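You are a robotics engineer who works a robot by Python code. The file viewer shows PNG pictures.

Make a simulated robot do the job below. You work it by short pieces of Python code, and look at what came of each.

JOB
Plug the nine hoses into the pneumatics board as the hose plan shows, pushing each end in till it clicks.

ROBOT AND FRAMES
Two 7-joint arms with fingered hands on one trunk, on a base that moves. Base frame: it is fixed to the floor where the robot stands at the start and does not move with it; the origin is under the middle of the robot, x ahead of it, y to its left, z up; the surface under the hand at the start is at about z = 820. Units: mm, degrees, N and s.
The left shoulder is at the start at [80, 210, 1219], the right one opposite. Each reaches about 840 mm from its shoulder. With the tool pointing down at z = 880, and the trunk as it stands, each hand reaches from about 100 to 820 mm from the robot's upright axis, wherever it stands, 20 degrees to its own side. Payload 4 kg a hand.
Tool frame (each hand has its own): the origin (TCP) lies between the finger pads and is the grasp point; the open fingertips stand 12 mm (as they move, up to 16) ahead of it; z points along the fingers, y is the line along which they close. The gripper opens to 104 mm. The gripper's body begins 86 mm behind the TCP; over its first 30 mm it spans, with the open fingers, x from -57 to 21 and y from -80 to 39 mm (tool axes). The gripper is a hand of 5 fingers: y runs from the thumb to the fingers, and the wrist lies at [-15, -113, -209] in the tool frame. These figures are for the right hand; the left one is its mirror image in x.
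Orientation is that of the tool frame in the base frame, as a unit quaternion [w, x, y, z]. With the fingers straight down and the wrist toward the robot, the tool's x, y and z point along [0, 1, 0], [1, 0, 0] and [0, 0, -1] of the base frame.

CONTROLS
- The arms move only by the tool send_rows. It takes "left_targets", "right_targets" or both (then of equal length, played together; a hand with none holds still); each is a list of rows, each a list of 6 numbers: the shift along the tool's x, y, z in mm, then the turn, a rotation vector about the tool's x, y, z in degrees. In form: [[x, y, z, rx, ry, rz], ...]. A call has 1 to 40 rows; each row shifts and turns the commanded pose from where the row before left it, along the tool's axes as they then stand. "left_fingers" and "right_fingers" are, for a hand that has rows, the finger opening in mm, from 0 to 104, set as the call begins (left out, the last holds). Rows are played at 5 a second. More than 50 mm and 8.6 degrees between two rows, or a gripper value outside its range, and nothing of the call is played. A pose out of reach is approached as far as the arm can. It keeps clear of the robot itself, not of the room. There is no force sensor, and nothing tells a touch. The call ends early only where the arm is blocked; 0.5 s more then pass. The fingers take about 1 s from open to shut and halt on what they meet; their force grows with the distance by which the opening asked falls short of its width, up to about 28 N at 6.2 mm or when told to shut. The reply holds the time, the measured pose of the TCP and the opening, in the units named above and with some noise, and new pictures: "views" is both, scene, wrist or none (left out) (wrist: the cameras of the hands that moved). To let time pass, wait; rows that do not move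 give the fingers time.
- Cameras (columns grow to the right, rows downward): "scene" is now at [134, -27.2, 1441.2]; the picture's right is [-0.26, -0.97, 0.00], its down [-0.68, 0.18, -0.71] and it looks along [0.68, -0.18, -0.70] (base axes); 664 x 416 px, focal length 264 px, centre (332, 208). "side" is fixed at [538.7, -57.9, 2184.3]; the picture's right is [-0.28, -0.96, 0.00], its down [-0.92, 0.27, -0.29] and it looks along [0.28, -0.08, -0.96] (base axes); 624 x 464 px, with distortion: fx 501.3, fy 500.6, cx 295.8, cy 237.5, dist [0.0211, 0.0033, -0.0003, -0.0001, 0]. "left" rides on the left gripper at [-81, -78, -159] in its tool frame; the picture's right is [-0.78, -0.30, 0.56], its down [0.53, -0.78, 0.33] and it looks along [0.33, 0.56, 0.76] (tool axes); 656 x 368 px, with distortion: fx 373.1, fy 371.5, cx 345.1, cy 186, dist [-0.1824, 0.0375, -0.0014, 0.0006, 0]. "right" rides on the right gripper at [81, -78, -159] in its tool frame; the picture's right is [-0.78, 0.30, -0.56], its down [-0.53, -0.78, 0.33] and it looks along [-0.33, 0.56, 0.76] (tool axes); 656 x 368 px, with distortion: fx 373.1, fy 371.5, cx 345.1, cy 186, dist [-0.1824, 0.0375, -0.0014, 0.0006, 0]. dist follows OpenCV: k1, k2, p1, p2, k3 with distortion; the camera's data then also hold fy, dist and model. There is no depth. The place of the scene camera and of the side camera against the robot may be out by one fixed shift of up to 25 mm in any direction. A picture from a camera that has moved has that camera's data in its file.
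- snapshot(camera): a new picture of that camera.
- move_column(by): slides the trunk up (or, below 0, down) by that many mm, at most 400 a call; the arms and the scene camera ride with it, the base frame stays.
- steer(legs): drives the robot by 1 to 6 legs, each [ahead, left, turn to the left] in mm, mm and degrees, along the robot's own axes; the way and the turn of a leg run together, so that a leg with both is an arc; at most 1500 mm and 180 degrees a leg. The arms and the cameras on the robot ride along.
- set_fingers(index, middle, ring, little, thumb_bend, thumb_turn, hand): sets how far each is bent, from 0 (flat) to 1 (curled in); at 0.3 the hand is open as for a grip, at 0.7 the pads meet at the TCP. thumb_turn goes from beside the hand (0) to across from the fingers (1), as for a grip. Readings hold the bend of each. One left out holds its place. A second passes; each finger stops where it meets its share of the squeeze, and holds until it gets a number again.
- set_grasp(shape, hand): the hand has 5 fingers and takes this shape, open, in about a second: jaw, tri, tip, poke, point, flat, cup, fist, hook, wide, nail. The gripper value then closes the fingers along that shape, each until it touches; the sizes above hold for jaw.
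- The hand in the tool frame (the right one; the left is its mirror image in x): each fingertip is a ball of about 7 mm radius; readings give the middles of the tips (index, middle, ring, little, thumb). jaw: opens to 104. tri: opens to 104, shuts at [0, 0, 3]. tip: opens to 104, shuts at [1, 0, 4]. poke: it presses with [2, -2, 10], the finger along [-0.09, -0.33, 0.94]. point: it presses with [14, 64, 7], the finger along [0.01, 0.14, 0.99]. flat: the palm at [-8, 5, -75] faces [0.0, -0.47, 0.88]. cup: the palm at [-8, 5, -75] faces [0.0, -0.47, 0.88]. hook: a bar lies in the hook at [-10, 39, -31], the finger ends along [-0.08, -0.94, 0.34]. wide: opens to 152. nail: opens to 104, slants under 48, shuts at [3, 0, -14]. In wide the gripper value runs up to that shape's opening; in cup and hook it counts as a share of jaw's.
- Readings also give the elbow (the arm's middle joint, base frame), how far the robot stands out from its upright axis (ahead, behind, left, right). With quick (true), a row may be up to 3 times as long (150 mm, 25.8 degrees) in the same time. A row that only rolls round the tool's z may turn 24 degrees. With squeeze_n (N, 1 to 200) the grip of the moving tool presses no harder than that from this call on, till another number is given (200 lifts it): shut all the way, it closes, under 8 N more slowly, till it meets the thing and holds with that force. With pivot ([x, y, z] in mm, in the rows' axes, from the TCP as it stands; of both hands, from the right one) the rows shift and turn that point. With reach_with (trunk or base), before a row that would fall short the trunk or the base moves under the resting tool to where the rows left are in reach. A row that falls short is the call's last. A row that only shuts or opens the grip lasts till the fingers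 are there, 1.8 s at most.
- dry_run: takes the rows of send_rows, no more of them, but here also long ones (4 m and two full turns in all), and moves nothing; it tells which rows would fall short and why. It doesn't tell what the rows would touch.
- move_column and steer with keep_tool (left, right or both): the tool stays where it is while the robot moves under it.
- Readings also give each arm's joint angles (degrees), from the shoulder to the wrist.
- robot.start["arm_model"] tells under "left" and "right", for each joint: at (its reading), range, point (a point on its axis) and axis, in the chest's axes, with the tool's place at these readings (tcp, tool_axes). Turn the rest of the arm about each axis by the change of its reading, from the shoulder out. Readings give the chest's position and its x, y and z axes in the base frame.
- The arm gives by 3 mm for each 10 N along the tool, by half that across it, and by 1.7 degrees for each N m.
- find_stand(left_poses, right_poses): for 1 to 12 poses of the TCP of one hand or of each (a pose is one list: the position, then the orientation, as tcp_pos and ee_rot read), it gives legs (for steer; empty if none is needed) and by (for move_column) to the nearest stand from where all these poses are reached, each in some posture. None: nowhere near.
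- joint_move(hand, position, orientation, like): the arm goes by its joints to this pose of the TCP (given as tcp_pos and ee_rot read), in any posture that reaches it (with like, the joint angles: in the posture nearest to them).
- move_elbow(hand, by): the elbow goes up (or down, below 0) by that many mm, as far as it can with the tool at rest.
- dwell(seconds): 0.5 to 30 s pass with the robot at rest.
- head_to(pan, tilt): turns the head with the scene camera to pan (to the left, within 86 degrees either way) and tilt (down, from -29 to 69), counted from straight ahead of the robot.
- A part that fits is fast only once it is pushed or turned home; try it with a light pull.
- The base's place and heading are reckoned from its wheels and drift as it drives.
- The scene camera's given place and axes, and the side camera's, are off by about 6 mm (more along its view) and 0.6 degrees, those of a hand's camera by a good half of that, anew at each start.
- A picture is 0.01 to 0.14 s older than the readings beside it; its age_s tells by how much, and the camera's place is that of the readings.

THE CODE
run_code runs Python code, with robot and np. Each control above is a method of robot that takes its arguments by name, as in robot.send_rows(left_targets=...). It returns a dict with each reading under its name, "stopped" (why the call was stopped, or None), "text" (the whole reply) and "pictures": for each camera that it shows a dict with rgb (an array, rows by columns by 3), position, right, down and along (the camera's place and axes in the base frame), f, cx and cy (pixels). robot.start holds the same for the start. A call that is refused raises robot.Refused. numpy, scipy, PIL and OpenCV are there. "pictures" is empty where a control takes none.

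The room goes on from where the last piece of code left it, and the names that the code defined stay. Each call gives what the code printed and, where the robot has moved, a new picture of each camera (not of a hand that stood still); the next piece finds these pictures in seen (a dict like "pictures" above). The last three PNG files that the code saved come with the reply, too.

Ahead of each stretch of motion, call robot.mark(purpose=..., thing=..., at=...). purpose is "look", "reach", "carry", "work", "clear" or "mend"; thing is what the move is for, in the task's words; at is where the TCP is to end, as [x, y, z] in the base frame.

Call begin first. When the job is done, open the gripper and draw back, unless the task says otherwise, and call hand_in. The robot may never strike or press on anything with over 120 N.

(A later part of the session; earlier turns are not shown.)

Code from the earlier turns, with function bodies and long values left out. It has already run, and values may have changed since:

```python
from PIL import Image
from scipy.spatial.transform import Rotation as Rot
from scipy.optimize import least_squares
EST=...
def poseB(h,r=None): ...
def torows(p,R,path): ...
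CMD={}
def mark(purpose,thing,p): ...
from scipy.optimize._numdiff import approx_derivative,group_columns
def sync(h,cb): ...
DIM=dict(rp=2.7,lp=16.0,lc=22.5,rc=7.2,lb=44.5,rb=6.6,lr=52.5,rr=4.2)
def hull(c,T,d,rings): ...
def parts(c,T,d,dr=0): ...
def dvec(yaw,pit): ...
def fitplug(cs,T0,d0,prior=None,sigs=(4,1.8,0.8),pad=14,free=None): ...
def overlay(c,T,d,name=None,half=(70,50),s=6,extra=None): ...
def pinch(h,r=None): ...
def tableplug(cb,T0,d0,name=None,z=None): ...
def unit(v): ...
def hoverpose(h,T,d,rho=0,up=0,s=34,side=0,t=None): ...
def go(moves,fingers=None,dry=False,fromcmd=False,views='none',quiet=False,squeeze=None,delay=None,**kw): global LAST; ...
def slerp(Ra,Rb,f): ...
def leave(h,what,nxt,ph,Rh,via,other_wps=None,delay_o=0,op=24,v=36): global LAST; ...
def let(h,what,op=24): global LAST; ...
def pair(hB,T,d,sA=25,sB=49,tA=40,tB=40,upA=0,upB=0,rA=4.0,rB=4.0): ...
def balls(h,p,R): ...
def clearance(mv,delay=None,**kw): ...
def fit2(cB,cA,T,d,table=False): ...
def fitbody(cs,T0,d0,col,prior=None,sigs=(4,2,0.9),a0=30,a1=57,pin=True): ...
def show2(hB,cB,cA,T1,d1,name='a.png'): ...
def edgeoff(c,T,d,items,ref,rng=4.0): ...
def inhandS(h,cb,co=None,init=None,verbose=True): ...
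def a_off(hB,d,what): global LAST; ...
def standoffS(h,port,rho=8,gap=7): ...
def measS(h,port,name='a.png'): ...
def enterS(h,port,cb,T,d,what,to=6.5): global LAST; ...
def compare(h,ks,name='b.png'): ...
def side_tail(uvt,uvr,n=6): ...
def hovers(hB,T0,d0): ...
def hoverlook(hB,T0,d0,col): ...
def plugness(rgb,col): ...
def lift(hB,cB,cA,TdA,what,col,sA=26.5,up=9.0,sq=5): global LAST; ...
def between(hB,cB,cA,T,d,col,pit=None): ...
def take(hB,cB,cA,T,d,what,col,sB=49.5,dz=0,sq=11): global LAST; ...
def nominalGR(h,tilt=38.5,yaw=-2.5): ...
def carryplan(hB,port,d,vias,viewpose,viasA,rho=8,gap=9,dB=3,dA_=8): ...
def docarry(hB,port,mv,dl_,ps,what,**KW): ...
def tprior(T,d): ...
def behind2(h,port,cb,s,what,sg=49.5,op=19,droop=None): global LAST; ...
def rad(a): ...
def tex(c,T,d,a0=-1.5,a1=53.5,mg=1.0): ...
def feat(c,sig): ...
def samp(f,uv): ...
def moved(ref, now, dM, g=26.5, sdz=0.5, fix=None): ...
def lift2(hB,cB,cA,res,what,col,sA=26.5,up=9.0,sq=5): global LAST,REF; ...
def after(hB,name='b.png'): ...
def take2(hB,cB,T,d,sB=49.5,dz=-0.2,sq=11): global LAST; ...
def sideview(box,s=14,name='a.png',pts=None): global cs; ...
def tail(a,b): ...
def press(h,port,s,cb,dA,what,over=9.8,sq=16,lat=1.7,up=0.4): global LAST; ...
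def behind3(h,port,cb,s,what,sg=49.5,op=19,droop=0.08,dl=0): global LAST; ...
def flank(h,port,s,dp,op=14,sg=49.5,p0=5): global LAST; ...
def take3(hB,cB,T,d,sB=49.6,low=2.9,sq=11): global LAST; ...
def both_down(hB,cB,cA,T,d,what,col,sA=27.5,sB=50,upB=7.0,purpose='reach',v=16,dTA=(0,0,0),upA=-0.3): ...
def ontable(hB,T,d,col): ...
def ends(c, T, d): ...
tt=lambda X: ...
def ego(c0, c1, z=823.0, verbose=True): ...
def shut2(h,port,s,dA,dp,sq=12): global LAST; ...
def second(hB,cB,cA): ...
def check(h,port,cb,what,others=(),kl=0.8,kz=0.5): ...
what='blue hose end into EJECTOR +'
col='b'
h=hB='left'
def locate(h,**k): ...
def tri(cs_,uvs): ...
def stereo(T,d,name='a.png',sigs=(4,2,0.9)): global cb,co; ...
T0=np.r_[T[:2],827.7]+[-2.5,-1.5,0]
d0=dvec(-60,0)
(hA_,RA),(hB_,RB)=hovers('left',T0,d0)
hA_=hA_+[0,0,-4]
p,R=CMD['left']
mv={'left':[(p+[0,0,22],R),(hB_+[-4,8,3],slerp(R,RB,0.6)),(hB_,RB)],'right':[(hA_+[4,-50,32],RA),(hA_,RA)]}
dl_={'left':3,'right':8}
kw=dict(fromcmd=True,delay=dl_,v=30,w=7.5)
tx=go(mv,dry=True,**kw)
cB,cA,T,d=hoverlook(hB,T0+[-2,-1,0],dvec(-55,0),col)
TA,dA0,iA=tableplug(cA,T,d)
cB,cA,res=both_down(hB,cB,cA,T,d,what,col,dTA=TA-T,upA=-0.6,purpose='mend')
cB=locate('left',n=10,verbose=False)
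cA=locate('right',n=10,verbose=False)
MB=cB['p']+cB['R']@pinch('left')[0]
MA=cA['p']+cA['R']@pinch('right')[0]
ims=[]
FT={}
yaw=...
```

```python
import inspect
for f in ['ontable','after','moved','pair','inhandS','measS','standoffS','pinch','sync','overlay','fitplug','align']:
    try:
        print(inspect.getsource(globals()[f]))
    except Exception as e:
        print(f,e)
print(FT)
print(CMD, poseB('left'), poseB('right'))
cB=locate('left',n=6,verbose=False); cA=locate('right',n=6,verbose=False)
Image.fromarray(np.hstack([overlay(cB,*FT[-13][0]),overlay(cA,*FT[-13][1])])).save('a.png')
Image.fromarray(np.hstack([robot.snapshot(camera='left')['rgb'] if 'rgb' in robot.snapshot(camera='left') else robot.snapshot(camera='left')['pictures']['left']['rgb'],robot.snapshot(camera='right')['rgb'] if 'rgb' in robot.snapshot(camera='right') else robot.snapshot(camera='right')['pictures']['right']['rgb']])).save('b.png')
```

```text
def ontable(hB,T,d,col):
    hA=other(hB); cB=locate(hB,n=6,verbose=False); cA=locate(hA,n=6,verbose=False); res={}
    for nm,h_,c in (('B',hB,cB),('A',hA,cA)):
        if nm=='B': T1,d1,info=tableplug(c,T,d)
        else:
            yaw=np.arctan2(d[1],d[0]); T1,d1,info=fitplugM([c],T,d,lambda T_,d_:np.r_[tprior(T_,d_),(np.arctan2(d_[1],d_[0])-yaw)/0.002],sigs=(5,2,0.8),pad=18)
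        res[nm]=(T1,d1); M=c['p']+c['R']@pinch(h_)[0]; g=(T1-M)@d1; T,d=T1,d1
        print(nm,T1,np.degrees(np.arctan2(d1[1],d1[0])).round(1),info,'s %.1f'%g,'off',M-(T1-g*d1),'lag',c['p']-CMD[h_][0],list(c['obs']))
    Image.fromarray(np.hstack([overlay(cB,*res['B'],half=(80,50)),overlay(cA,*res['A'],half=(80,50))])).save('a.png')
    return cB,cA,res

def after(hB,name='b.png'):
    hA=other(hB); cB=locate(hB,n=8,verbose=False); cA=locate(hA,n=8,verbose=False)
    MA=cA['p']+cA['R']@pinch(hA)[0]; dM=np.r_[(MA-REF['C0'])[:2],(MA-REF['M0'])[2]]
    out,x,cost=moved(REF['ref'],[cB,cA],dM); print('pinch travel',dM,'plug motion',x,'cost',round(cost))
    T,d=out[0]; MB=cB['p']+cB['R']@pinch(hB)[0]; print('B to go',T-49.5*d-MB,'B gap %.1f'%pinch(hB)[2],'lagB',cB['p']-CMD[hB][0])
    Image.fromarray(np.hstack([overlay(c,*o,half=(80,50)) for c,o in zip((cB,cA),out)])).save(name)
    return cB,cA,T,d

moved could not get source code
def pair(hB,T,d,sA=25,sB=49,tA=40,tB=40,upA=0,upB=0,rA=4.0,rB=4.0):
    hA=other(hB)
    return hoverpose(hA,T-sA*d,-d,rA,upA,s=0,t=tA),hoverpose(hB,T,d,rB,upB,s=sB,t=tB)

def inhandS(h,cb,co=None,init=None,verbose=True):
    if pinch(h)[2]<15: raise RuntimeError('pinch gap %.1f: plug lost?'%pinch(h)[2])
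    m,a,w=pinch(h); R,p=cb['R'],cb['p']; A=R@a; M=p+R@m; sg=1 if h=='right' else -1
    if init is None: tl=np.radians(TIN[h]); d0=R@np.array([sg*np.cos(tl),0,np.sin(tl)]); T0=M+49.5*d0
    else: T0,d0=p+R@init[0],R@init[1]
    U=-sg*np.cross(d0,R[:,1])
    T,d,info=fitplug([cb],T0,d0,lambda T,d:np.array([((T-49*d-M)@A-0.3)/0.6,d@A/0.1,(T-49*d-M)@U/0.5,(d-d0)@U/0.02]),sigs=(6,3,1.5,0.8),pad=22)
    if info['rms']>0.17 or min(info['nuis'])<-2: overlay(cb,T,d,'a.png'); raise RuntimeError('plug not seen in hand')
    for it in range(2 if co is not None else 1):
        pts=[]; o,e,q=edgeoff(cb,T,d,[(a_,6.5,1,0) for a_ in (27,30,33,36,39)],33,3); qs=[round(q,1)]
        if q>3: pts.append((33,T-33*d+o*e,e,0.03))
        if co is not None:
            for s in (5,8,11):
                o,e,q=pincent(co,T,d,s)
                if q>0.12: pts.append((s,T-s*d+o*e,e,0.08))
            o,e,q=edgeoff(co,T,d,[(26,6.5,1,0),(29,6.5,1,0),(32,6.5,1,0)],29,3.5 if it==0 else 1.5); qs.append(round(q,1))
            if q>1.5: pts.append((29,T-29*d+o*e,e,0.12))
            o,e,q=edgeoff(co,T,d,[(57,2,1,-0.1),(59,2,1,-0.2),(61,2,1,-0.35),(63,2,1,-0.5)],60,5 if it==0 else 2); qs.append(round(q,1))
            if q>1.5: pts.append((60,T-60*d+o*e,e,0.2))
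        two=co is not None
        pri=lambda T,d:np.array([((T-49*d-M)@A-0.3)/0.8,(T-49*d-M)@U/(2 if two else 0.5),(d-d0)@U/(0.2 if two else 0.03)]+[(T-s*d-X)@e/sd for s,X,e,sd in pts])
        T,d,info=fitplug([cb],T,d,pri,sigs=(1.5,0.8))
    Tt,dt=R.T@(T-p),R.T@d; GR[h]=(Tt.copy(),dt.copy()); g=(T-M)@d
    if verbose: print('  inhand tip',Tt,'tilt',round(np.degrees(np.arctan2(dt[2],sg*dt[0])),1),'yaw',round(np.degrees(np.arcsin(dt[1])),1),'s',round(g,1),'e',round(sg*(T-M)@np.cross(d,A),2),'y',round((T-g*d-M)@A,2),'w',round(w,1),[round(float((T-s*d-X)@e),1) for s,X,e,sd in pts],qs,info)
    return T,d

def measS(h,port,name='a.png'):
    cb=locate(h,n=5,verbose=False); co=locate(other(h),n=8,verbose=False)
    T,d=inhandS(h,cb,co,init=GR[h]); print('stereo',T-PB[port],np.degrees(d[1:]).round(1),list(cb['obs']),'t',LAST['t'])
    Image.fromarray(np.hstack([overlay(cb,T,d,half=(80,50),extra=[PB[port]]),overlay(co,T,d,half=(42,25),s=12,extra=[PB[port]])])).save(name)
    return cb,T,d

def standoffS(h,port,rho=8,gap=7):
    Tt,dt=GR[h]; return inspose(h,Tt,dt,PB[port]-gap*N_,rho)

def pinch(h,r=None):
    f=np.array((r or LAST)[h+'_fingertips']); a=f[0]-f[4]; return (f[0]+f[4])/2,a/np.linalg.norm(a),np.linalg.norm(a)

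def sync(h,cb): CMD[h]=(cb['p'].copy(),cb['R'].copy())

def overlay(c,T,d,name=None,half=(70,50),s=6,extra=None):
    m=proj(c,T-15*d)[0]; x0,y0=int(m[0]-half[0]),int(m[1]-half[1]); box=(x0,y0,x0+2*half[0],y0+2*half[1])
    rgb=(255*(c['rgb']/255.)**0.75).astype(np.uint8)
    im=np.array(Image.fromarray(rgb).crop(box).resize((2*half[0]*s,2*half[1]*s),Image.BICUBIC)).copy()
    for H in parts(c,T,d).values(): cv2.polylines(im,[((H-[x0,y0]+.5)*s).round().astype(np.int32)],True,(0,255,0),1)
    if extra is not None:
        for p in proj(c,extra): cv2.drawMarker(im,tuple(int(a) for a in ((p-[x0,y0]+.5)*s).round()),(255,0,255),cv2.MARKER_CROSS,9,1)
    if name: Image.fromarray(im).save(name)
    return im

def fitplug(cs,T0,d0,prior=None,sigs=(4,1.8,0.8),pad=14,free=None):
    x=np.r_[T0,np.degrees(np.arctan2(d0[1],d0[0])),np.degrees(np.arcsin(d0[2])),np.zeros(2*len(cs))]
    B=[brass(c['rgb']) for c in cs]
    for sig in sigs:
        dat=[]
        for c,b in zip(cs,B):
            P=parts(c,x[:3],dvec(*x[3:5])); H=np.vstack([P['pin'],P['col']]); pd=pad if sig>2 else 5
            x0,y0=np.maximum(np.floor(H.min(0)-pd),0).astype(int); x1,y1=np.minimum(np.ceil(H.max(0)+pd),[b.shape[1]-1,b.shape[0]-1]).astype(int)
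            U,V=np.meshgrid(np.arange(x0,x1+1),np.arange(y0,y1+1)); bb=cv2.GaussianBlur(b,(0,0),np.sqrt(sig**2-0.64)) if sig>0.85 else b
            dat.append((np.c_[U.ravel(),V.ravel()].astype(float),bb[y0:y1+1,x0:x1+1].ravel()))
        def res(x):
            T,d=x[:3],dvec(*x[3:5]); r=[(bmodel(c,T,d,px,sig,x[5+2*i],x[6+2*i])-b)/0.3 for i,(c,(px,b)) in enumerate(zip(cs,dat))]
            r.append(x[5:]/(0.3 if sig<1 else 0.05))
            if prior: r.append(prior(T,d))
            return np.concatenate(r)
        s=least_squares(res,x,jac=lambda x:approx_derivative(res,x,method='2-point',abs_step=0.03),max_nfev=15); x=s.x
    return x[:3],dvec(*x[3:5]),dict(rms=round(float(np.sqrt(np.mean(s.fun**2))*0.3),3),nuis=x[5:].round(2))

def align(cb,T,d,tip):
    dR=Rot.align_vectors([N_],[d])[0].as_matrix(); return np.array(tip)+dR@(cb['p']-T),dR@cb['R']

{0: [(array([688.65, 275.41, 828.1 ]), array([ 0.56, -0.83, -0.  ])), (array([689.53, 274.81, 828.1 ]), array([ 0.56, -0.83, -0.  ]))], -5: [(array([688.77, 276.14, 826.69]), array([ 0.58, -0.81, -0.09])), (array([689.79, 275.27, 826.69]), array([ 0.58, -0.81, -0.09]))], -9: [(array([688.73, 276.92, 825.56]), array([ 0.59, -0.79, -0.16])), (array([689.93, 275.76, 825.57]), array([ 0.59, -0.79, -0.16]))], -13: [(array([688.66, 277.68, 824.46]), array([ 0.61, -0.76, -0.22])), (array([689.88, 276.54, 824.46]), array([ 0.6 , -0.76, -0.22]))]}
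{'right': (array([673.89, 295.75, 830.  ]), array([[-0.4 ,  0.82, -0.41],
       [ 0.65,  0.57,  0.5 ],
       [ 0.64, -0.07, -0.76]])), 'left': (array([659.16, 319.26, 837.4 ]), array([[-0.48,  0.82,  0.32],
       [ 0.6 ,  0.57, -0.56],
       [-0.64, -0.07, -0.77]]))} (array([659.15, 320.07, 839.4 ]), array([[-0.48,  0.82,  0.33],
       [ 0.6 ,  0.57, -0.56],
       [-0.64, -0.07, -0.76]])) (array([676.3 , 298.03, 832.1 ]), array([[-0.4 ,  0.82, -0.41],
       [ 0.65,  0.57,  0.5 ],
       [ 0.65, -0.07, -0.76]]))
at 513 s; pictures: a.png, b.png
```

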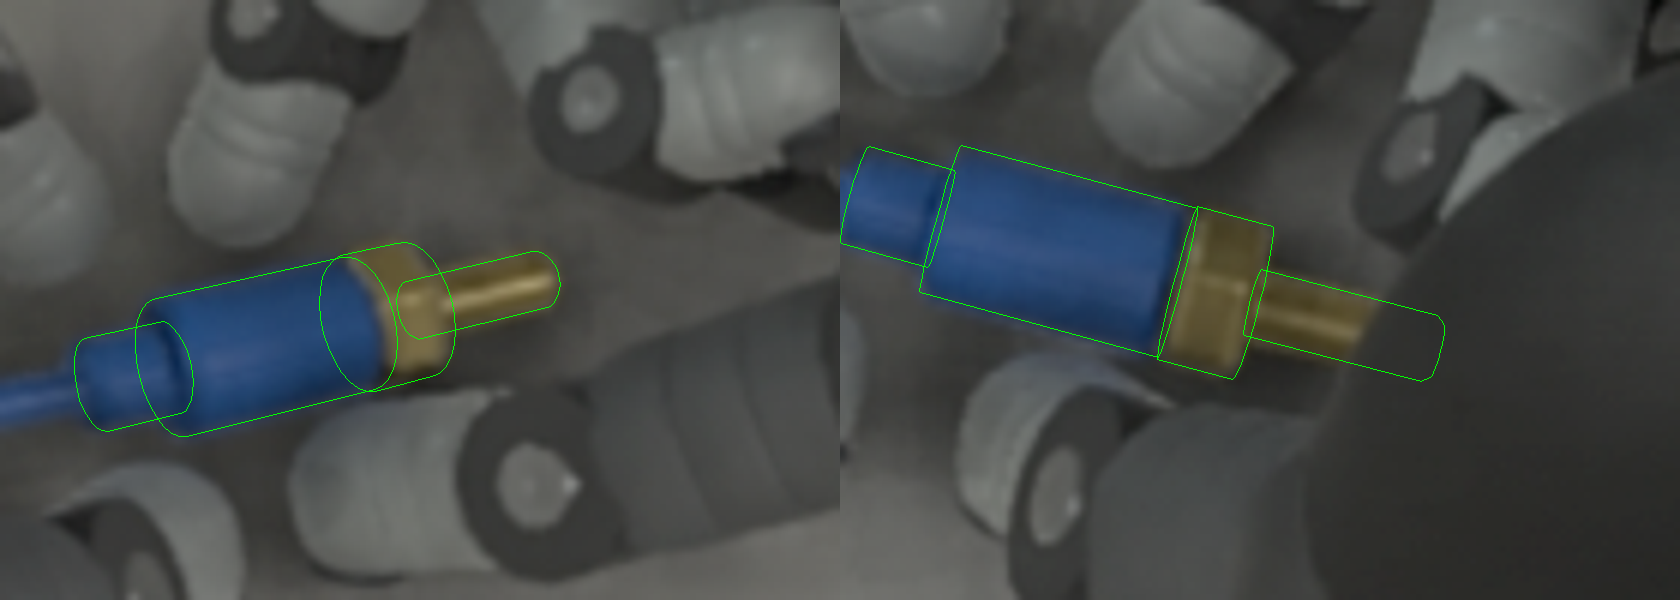

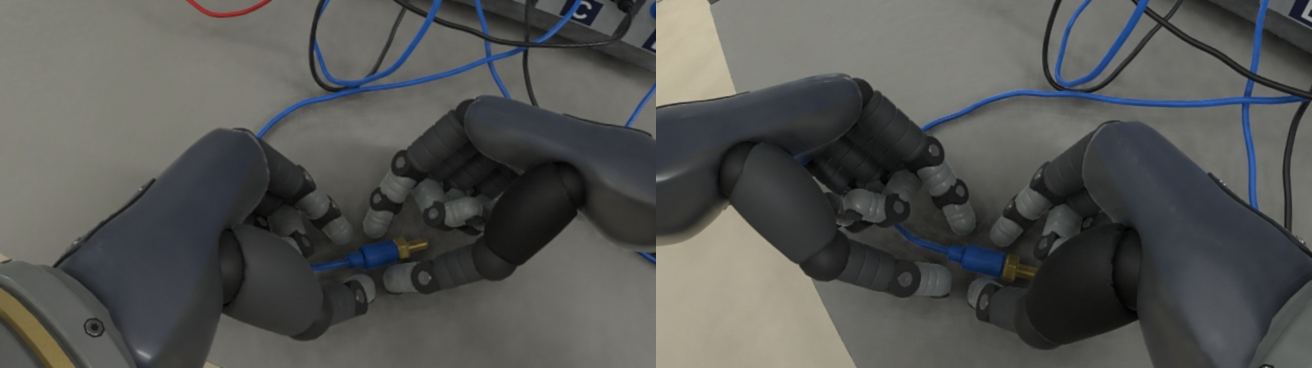

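```python
T,d=FT[-13][0]; dh=unit(d*[1,1,0])
p0,R0=hoverpose('left',T,dh,4.0,0,s=50,t=40)
ax=np.cross([0,0,1],dh)
Rn=Rot.from_rotvec(ax*np.radians(13)).as_matrix()@R0
print(R0,Rn,Rn.T@d,R0.T@dh)
m=pinch('left')[0]; print(pinch('left'), cB['p']+cB['R']@m, T-49.6*d, cB['p']-CMD['left'][0], cB['p']-poseB('left')[0])
```

```text
[[-0.51  0.78  0.36]
 [ 0.57  0.62 -0.54]
 [-0.64 -0.07 -0.76]] [[-0.59  0.77  0.24]
 [ 0.67  0.63 -0.39]
 [-0.45 -0.07 -0.89]] [-0.77  0.    0.64] [-0.77 -0.    0.64]
(array([ 0.05, -0.05,  3.3 ]), array([0.01, 1.  , 0.05]), np.float64(36.545587969001126)) [659.55 317.3  835.82] [658.65 315.56 835.61] [-0.61 -0.13  0.97] [-0.6  -0.93 -1.02]
at 513 s; pictures: none, as the robot has not moved
```

```python
tgt=T-49.6*d+[0,0,0.8]
pL=tgt-Rn@m
sync('left',cB)
pR,RR_=CMD['right']; pR=cA['p'].copy(); 
qR=pR+14*dh+[0,0,40]
mv={'left':[(pL,Rn)],'right':[(pR+[0,0,14]+2*dh,RR_),(qR,RR_)]}
lagR=cA['p']-CMD['right'][0]; print(lagR)
clearance(mv,{'left':2},v=16,w=4)
print(go(mv,fromcmd=True,v=16,w=4,delay={'left':2},dry=True))
```

```text
[1.86 1.95 2.4 ]
rows 8 hand gap [5, 4, 7, 17, 25, 26, 24, 23, 22] 
  board gap [193, 192, 190, 187, 184, 183, 183, 183, 183]
every row is in reach
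left fingertips at the last pose, as now bent (base frame): [[753.0, 10.0, 834.0], [727.0, 36.0, 877.0], [719.0, 53.0, 878.0], [715.0, 65.0, 879.0], [718.0, 2.0, 838.0]]
right fingertips at the last pose, as now bent (base frame): [[764.0, -24.0, 868.0], [753.0, -68.0, 903.0], [753.0, -86.0, 899.0], [754.0, -98.0, 896.0], [730.0, -32.0, 871.0]]
at 513 s; pictures: scene, side
```

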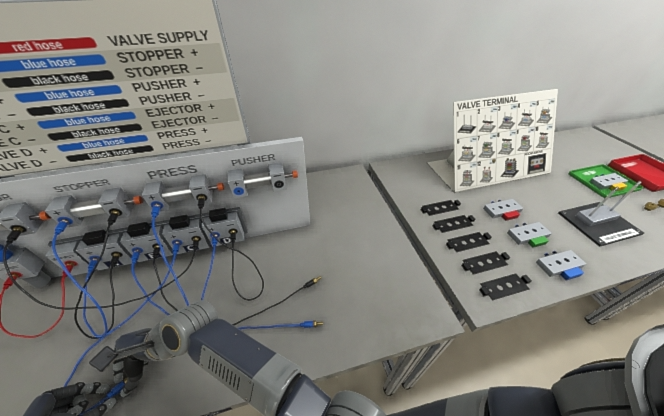

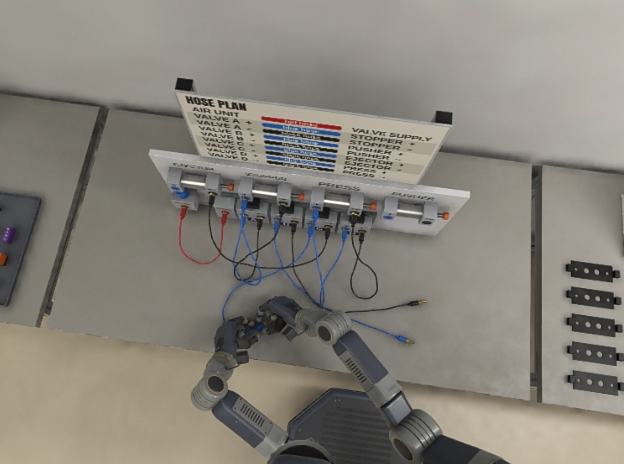

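```python
mark('mend',what,pL)
go(mv,fromcmd=True,v=16,w=4,delay={'left':2},quiet=True)
cB=locate('left',n=8,verbose=False); cA=locate('right',n=8,verbose=False)
def fitpitch(c,T,d,pit):
    zt=np.interp(pit,[-16,-13,-9,-5,0],[824.0,824.46,825.56,826.69,828.1])
    return fitplug([c],T,d,lambda T_,d_:np.array([(T_[2]-zt)/0.05,(np.degrees(np.arcsin(d_[2]))-pit)/0.1]),sigs=(5,2,0.8),pad=18)
ims=[]; F2={}
for pit in (-13,-6,0):
    a=fitpitch(cB,T,d,pit); b=fitpitch(cA,*FT[-13][1],pit); F2[pit]=[a[:2],b[:2]]
    M=cB['p']+cB['R']@pinch('left')[0]
    print(pit,a,b[0],b[2],'togo',a[0]-49.6*a[1]-M)
    ims.append(np.hstack([overlay(cB,*a[:2],half=(80,40)),overlay(cA,*b[:2],half=(80,40))]))
Image.fromarray(np.vstack(ims)).save('a.png'); print(list(cB['obs']),list(cA['obs']),cB['p']-CMD['left'][0])
```

```text
-13 (array([692.09, 283.36, 824.45]), array([ 0.83, -0.51, -0.23]), {'rms': 0.215, 'nuis': array([ 2.63, -3.64])}) [689.63 276.05 824.46] {'rms': 0.133, 'nuis': array([-0.51, -5.04])} togo [-7.54 -6.45 -0.08]
-6 (array([692.02, 280.9 , 826.4 ]), array([ 0.79, -0.6 , -0.11]), {'rms': 0.213, 'nuis': array([ 2.32, -3.62])}) [695.72 279.19 826.4 ] {'rms': 0.146, 'nuis': array([-0.18, -5.09])} togo [-5.77 -4.47 -4.07]
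0 (array([691.64, 278.78, 828.09]), array([ 0.74, -0.67, -0.  ]), {'rms': 0.225, 'nuis': array([ 2.09, -3.52])}) [699.72 283.6  828.1 ] {'rms': 0.134, 'nuis': array([ 0.02, -5.09])} togo [-3.62 -3.09 -7.54]
[] [] [-0.16 -0.4  -0.7 ]
at 514 s; pictures: scene, right, left, side, a.png
```

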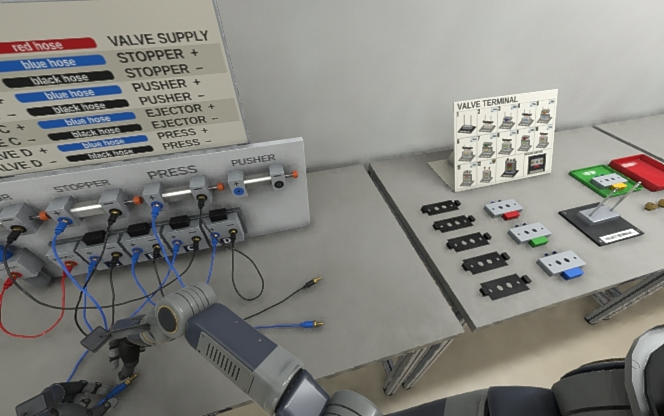

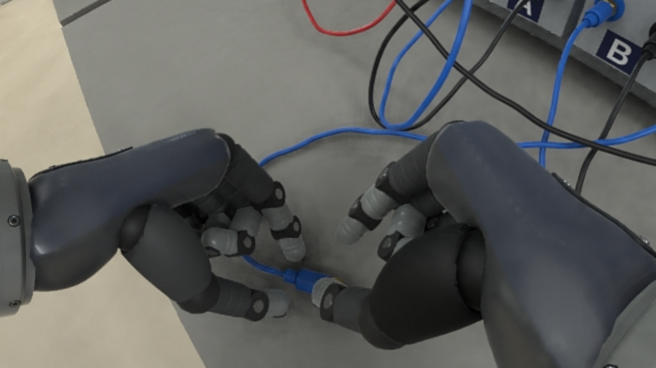

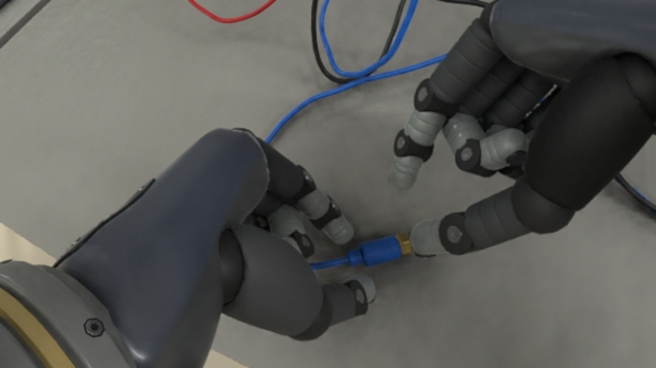

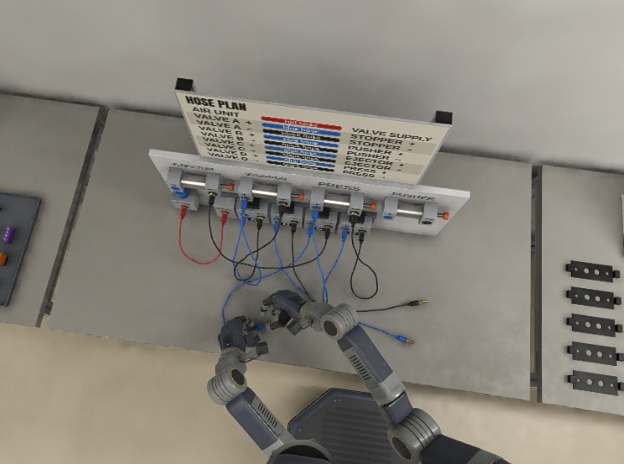

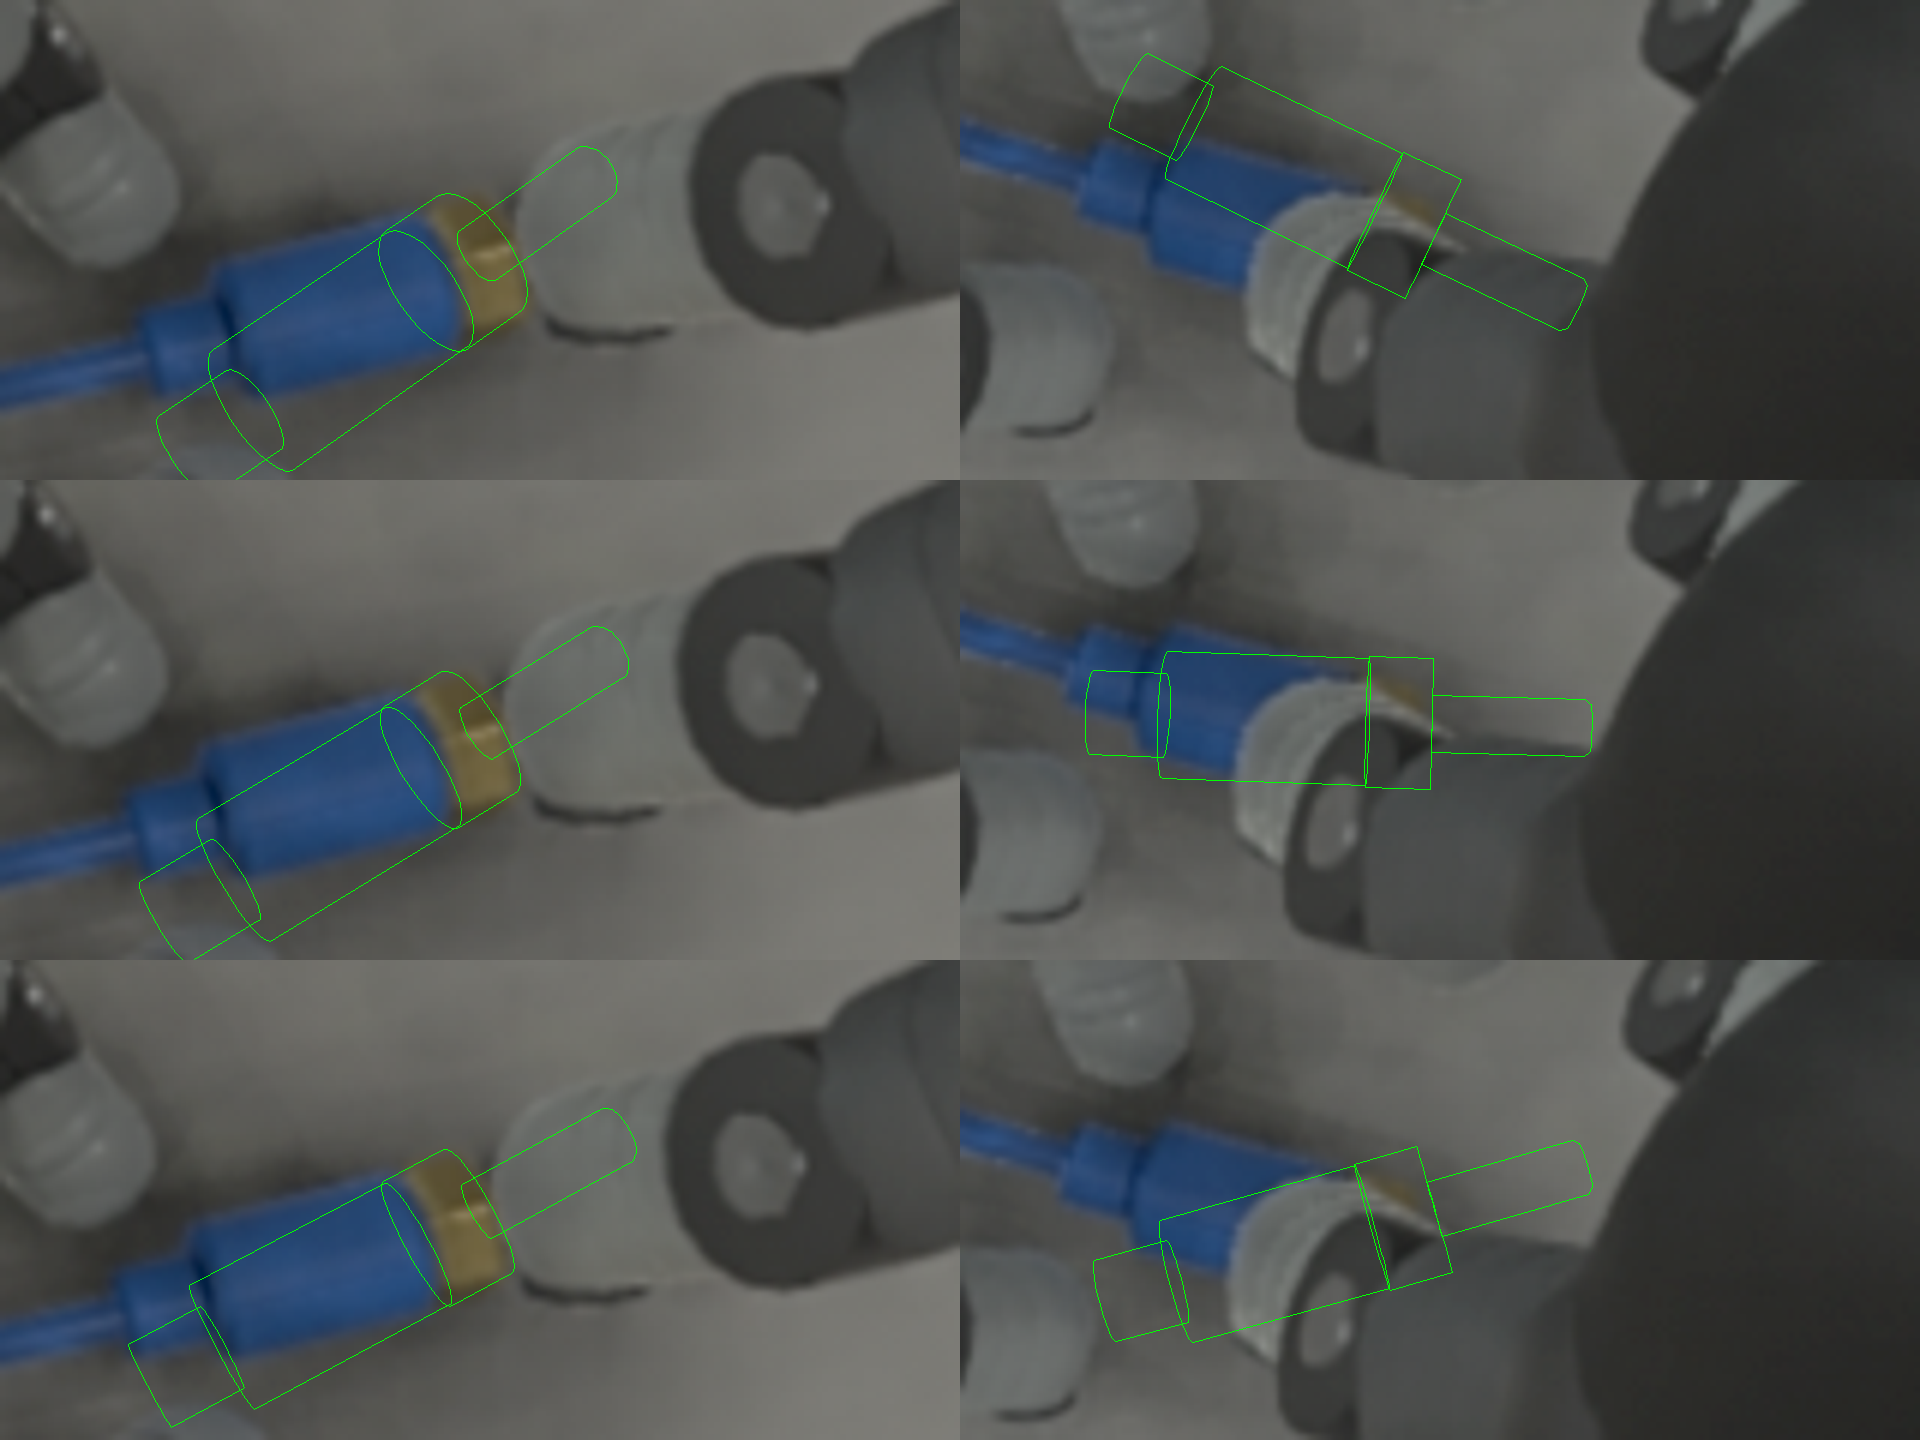

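```python
ims=[np.hstack([overlay(cB,*FT[k][0],half=(80,40)),overlay(cA,*FT[k][1],half=(80,40))]) for k in (-13,-9,-5)]
Image.fromarray(np.vstack(ims)).save('a.png')
```

```text
at 514 s; pictures: a.png
```

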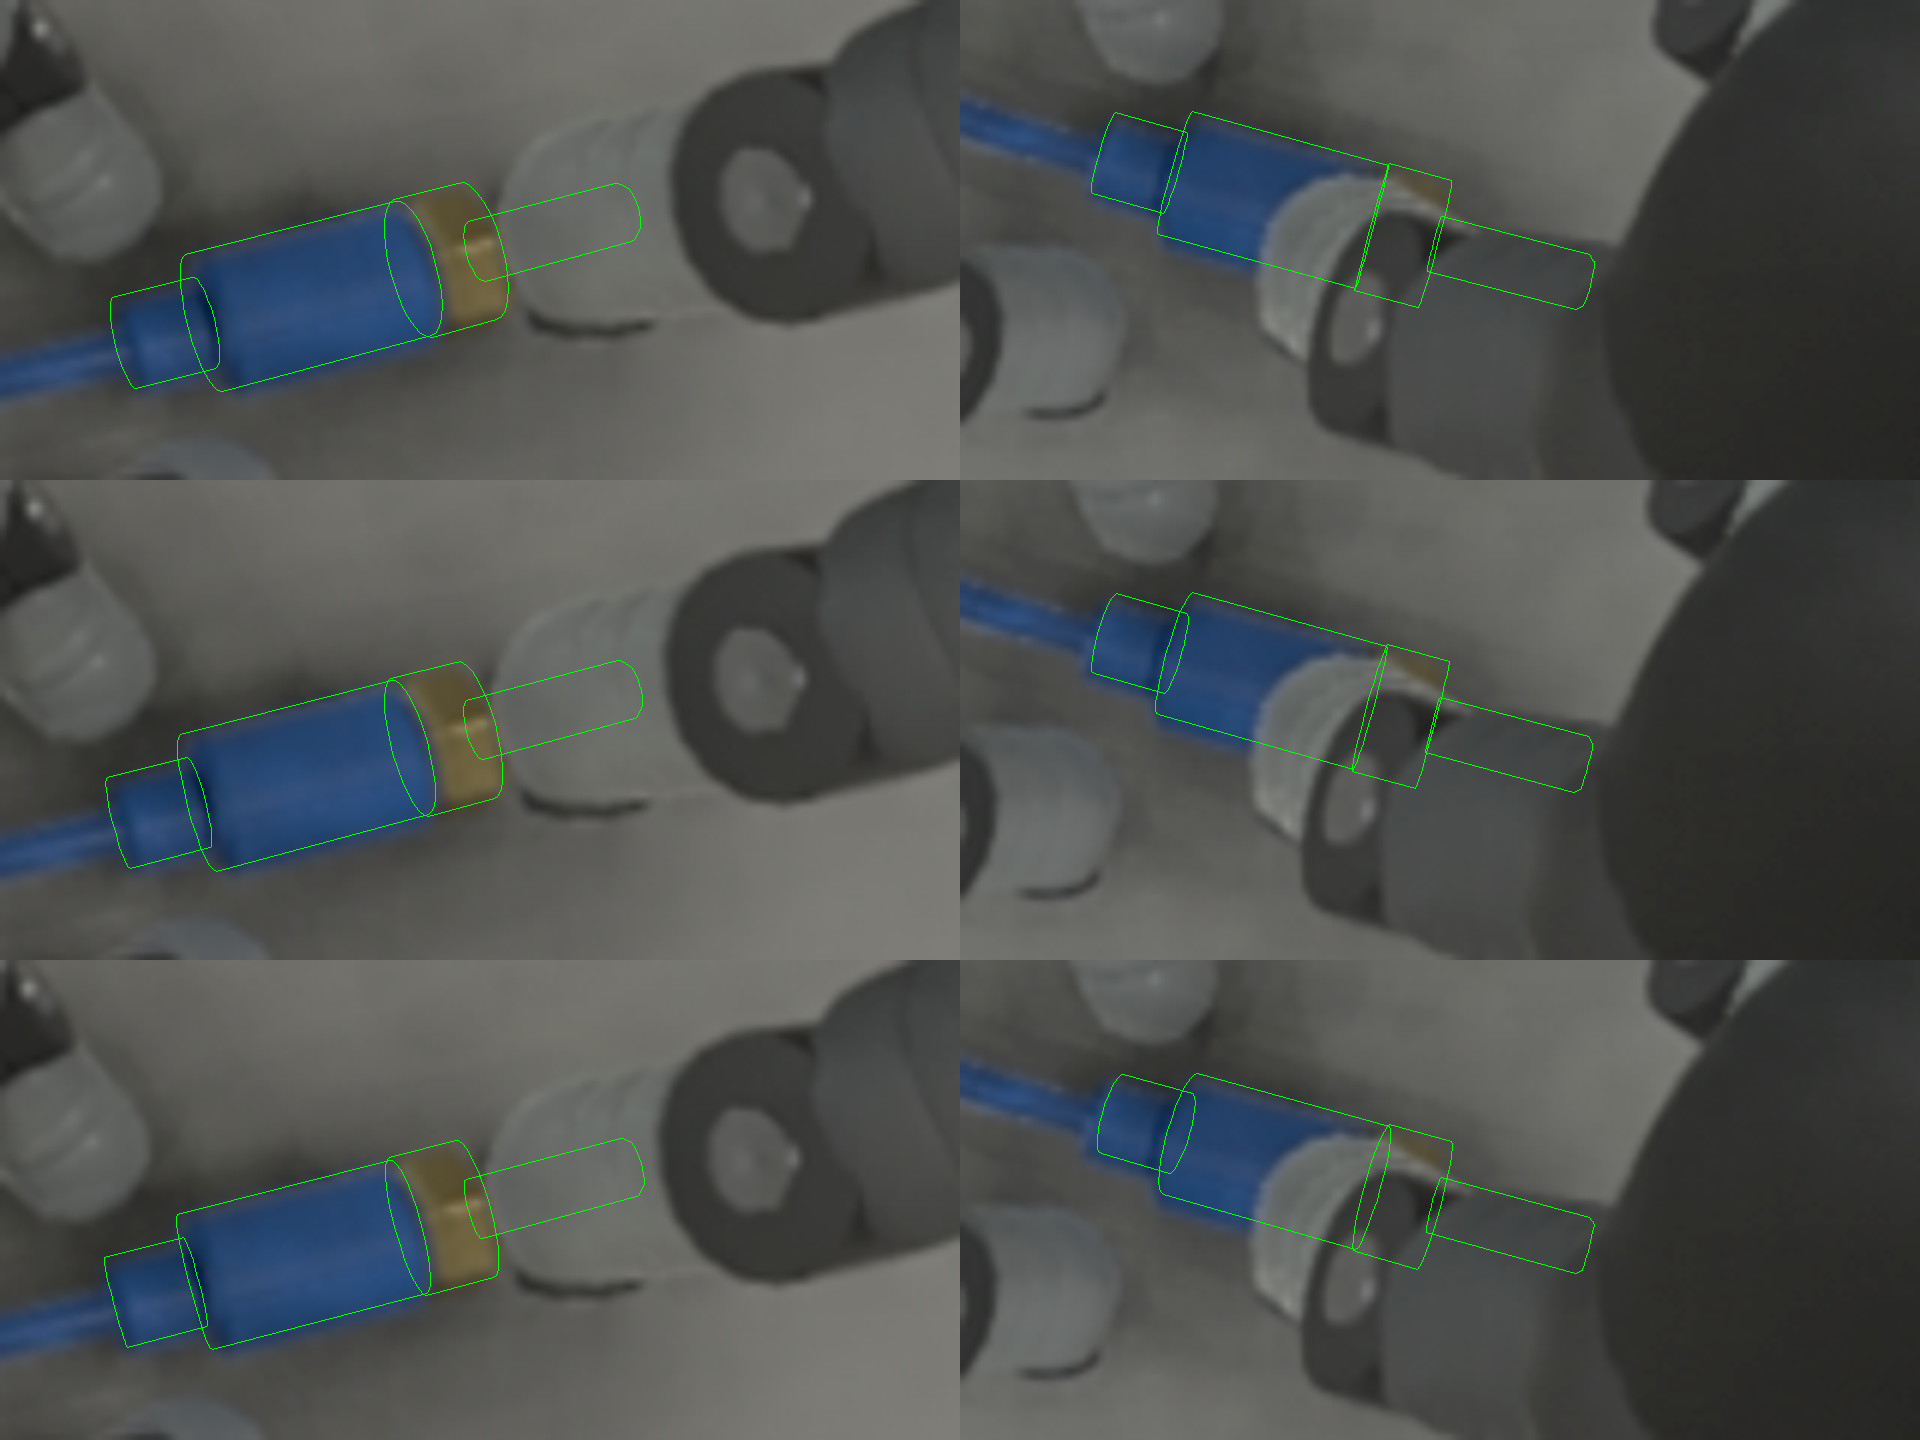

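```python
from scipy.special import erf
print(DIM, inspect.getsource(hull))
print([ (r[1].round(1),r[2].round(2)) for r in REF['ref']])
def blueness(rgb):
    a=rgb.astype(float); return (a[...,2]-a[...,0])/(a[...,2]+a[...,0]+10)
def sdf(H,px):
    H=np.asarray(H,float).reshape(-1,2); c=H.mean(0); E=np.roll(H,-1,0)-H; L=np.linalg.norm(E,axis=1); k=L>1e-6
    n=np.c_[E[k,1],-E[k,0]]/L[k,None]; n*=np.sign(((H[k]-c)*n).sum(1))[:,None]
    return (px@n.T-(H[k]*n).sum(1)).max(1)
def bluefit(c,T,d,pit=None,sig=1.1,zc=None):
    b=blueness(c['rgb']); P=parts(c,T,d); H=np.vstack([P['body'],P['rel']]); x0,y0=np.floor(H.min(0)-5).astype(int); x1,y1=np.ceil(H.max(0)+5).astype(int)
    U,V=np.meshgrid(np.arange(x0,x1+1),np.arange(y0,y1+1)); px=np.c_[U.ravel(),V.ravel()].astype(float); bb=b[y0:y1+1,x0:x1+1].ravel()
    C0=T-22*d
    def model(x):
        d_=dvec(x[3],x[4]); T_=x[:3]+22*d_; P=parts(c,T_,d_); hs=hull(c,T_,d_,[(DIM['lr'],2.0),(DIM['lr']+8,2.0)])
        m=0
        for H_ in (P['body'],P['rel'],hs): m=np.maximum(m,0.5*(1-erf((sdf(H_,px)-x[7])/(np.sqrt(2)*sig))))
        return x[5]+x[6]*m
    def res(x): return np.r_[(model(x)-bb)/0.05,(x[2]-C0[2])/0.05,0 if pit is None else (x[4]-pit)/0.02]
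    x=np.r_[C0,np.degrees(np.arctan2(d[1],d[0])),np.degrees(np.arcsin(d[2])),0,0.5,0]
    s=least_squares(res,x,jac=lambda x:approx_derivative(res,x,method='2-point',abs_step=0.02),max_nfev=30); x=s.x
    d_=dvec(x[3],x[4]); return x[:3]+22*d_,d_,x.round(2),round(2*s.cost,1)
r0=REF['ref'][0]
print('ref',bluefit(*r0)[2:])
for pit in (-8,-4,0,4,8): print(pit,bluefit(*r0,pit=pit)[2:])
Tn,dn,x,cst=bluefit(cB,*FT[-13][0]); print('now',x,cst)
for pit in (-21,-17,-13,-9,-5): print(pit,bluefit(cB,*FT[-13][0],pit=pit)[2:])
Image.fromarray(np.hstack([overlay(r0[0],*bluefit(*r0)[:2],half=(80,40)),overlay(cB,Tn,dn,half=(80,40))])).save('a.png')
```

```text
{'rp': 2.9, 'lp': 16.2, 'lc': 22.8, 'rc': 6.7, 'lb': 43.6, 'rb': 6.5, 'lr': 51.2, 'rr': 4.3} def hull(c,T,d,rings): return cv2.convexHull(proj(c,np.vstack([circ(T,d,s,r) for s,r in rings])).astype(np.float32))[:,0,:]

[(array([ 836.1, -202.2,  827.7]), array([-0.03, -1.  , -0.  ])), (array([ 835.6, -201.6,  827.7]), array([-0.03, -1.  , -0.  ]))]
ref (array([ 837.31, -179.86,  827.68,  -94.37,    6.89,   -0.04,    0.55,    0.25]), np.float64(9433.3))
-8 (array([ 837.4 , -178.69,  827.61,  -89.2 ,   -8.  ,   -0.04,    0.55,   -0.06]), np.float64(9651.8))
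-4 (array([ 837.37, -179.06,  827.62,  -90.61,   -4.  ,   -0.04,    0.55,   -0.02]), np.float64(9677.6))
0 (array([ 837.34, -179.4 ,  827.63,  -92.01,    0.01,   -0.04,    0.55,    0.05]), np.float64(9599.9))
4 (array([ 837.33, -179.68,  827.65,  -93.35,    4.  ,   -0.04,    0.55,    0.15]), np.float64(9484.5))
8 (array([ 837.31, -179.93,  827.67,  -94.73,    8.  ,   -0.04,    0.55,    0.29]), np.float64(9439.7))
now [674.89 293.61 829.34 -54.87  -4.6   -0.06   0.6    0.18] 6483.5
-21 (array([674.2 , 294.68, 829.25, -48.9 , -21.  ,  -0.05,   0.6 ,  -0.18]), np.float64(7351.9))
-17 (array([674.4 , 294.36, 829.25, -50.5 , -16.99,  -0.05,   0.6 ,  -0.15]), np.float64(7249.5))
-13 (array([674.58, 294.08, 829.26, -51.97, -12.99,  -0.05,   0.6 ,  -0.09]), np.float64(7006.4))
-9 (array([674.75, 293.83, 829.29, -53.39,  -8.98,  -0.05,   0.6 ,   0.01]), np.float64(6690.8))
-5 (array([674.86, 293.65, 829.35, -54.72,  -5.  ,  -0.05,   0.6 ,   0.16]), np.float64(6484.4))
at 514 s; pictures: a.png
```

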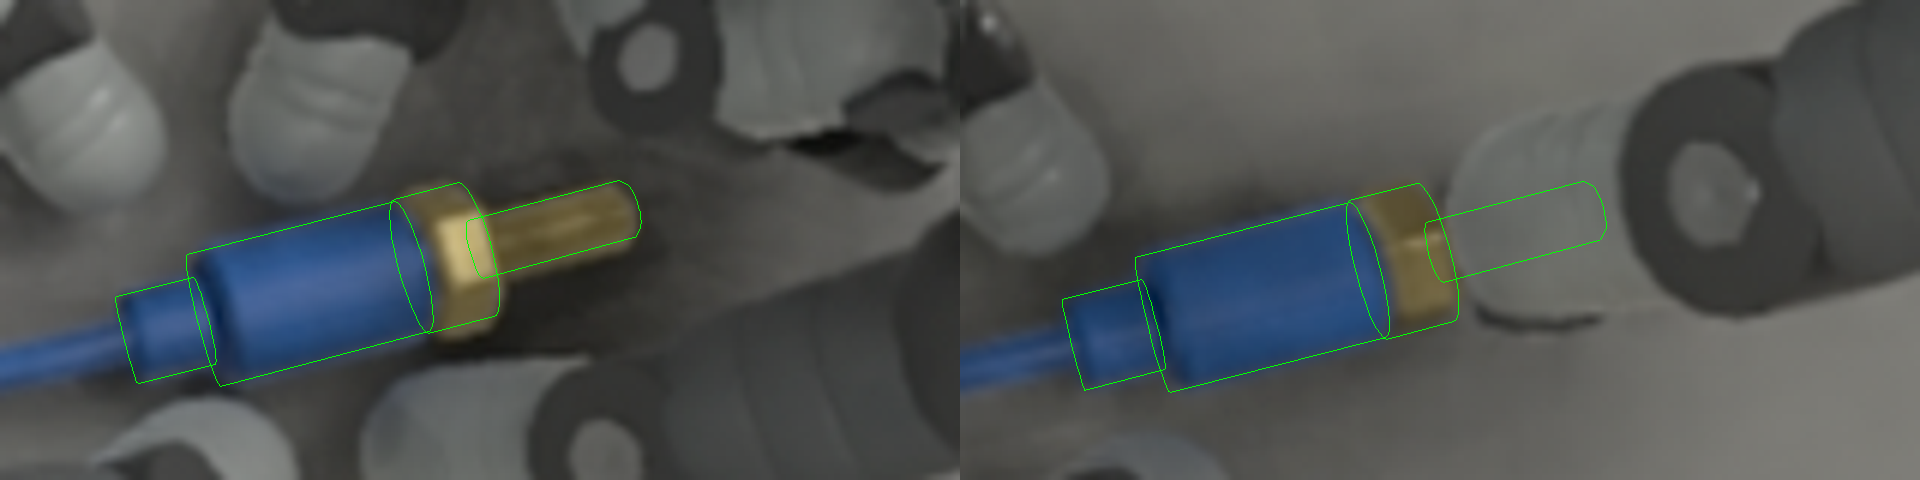

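```python
p,R=CMD['left']; mark('mend',what,p)
q=p+[-0.2,0,0.2]
LAST=robot.send_rows(views='none',squeeze_n=11,left_targets=torows(p,R,[(q,R)]*4),left_fingers=0); CMD['left']=(q,R)
print(pinch('left'),LAST['t'])
cB2=locate('left',n=8,verbose=False); cA2=locate('right',n=8,verbose=False)
Tn,dn,x,cst=bluefit(cB2,*FT[-13][0],pit=-13); print(x,cst)
M=cB2['p']+cB2['R']@pinch('left')[0]; print('togo',Tn-49.6*dn-M,'lag',cB2['p']-q)
print(bluefit(cB2,*FT[-13][0])[2:])
Image.fromarray(np.vstack([np.hstack([overlay(cB,*FT[-13][0],half=(80,40)),overlay(cA,*FT[-13][1],half=(80,40))]),np.hstack([overlay(cB2,*FT[-13][0],half=(80,40)),overlay(cA2,*FT[-13][1],half=(80,40))])])).save('a.png')
```

```text
(array([-0.7, -0.8,  3.2]), array([-0.23,  0.93,  0.28]), np.float64(8.588364221433556)) 516.2
[670.39 290.18 829.44 -55.39 -12.94  -0.03   0.47  -1.59] 25096.5
togo [-2.83 -1.9  -1.15] lag [-0.35 -0.4  -0.33]
(array([667.35, 295.94, 829.42, -14.48, -62.28,  -0.03,   0.54,   1.38]), np.float64(9296.5))
at 516 s; pictures: scene, left, side, a.png
```

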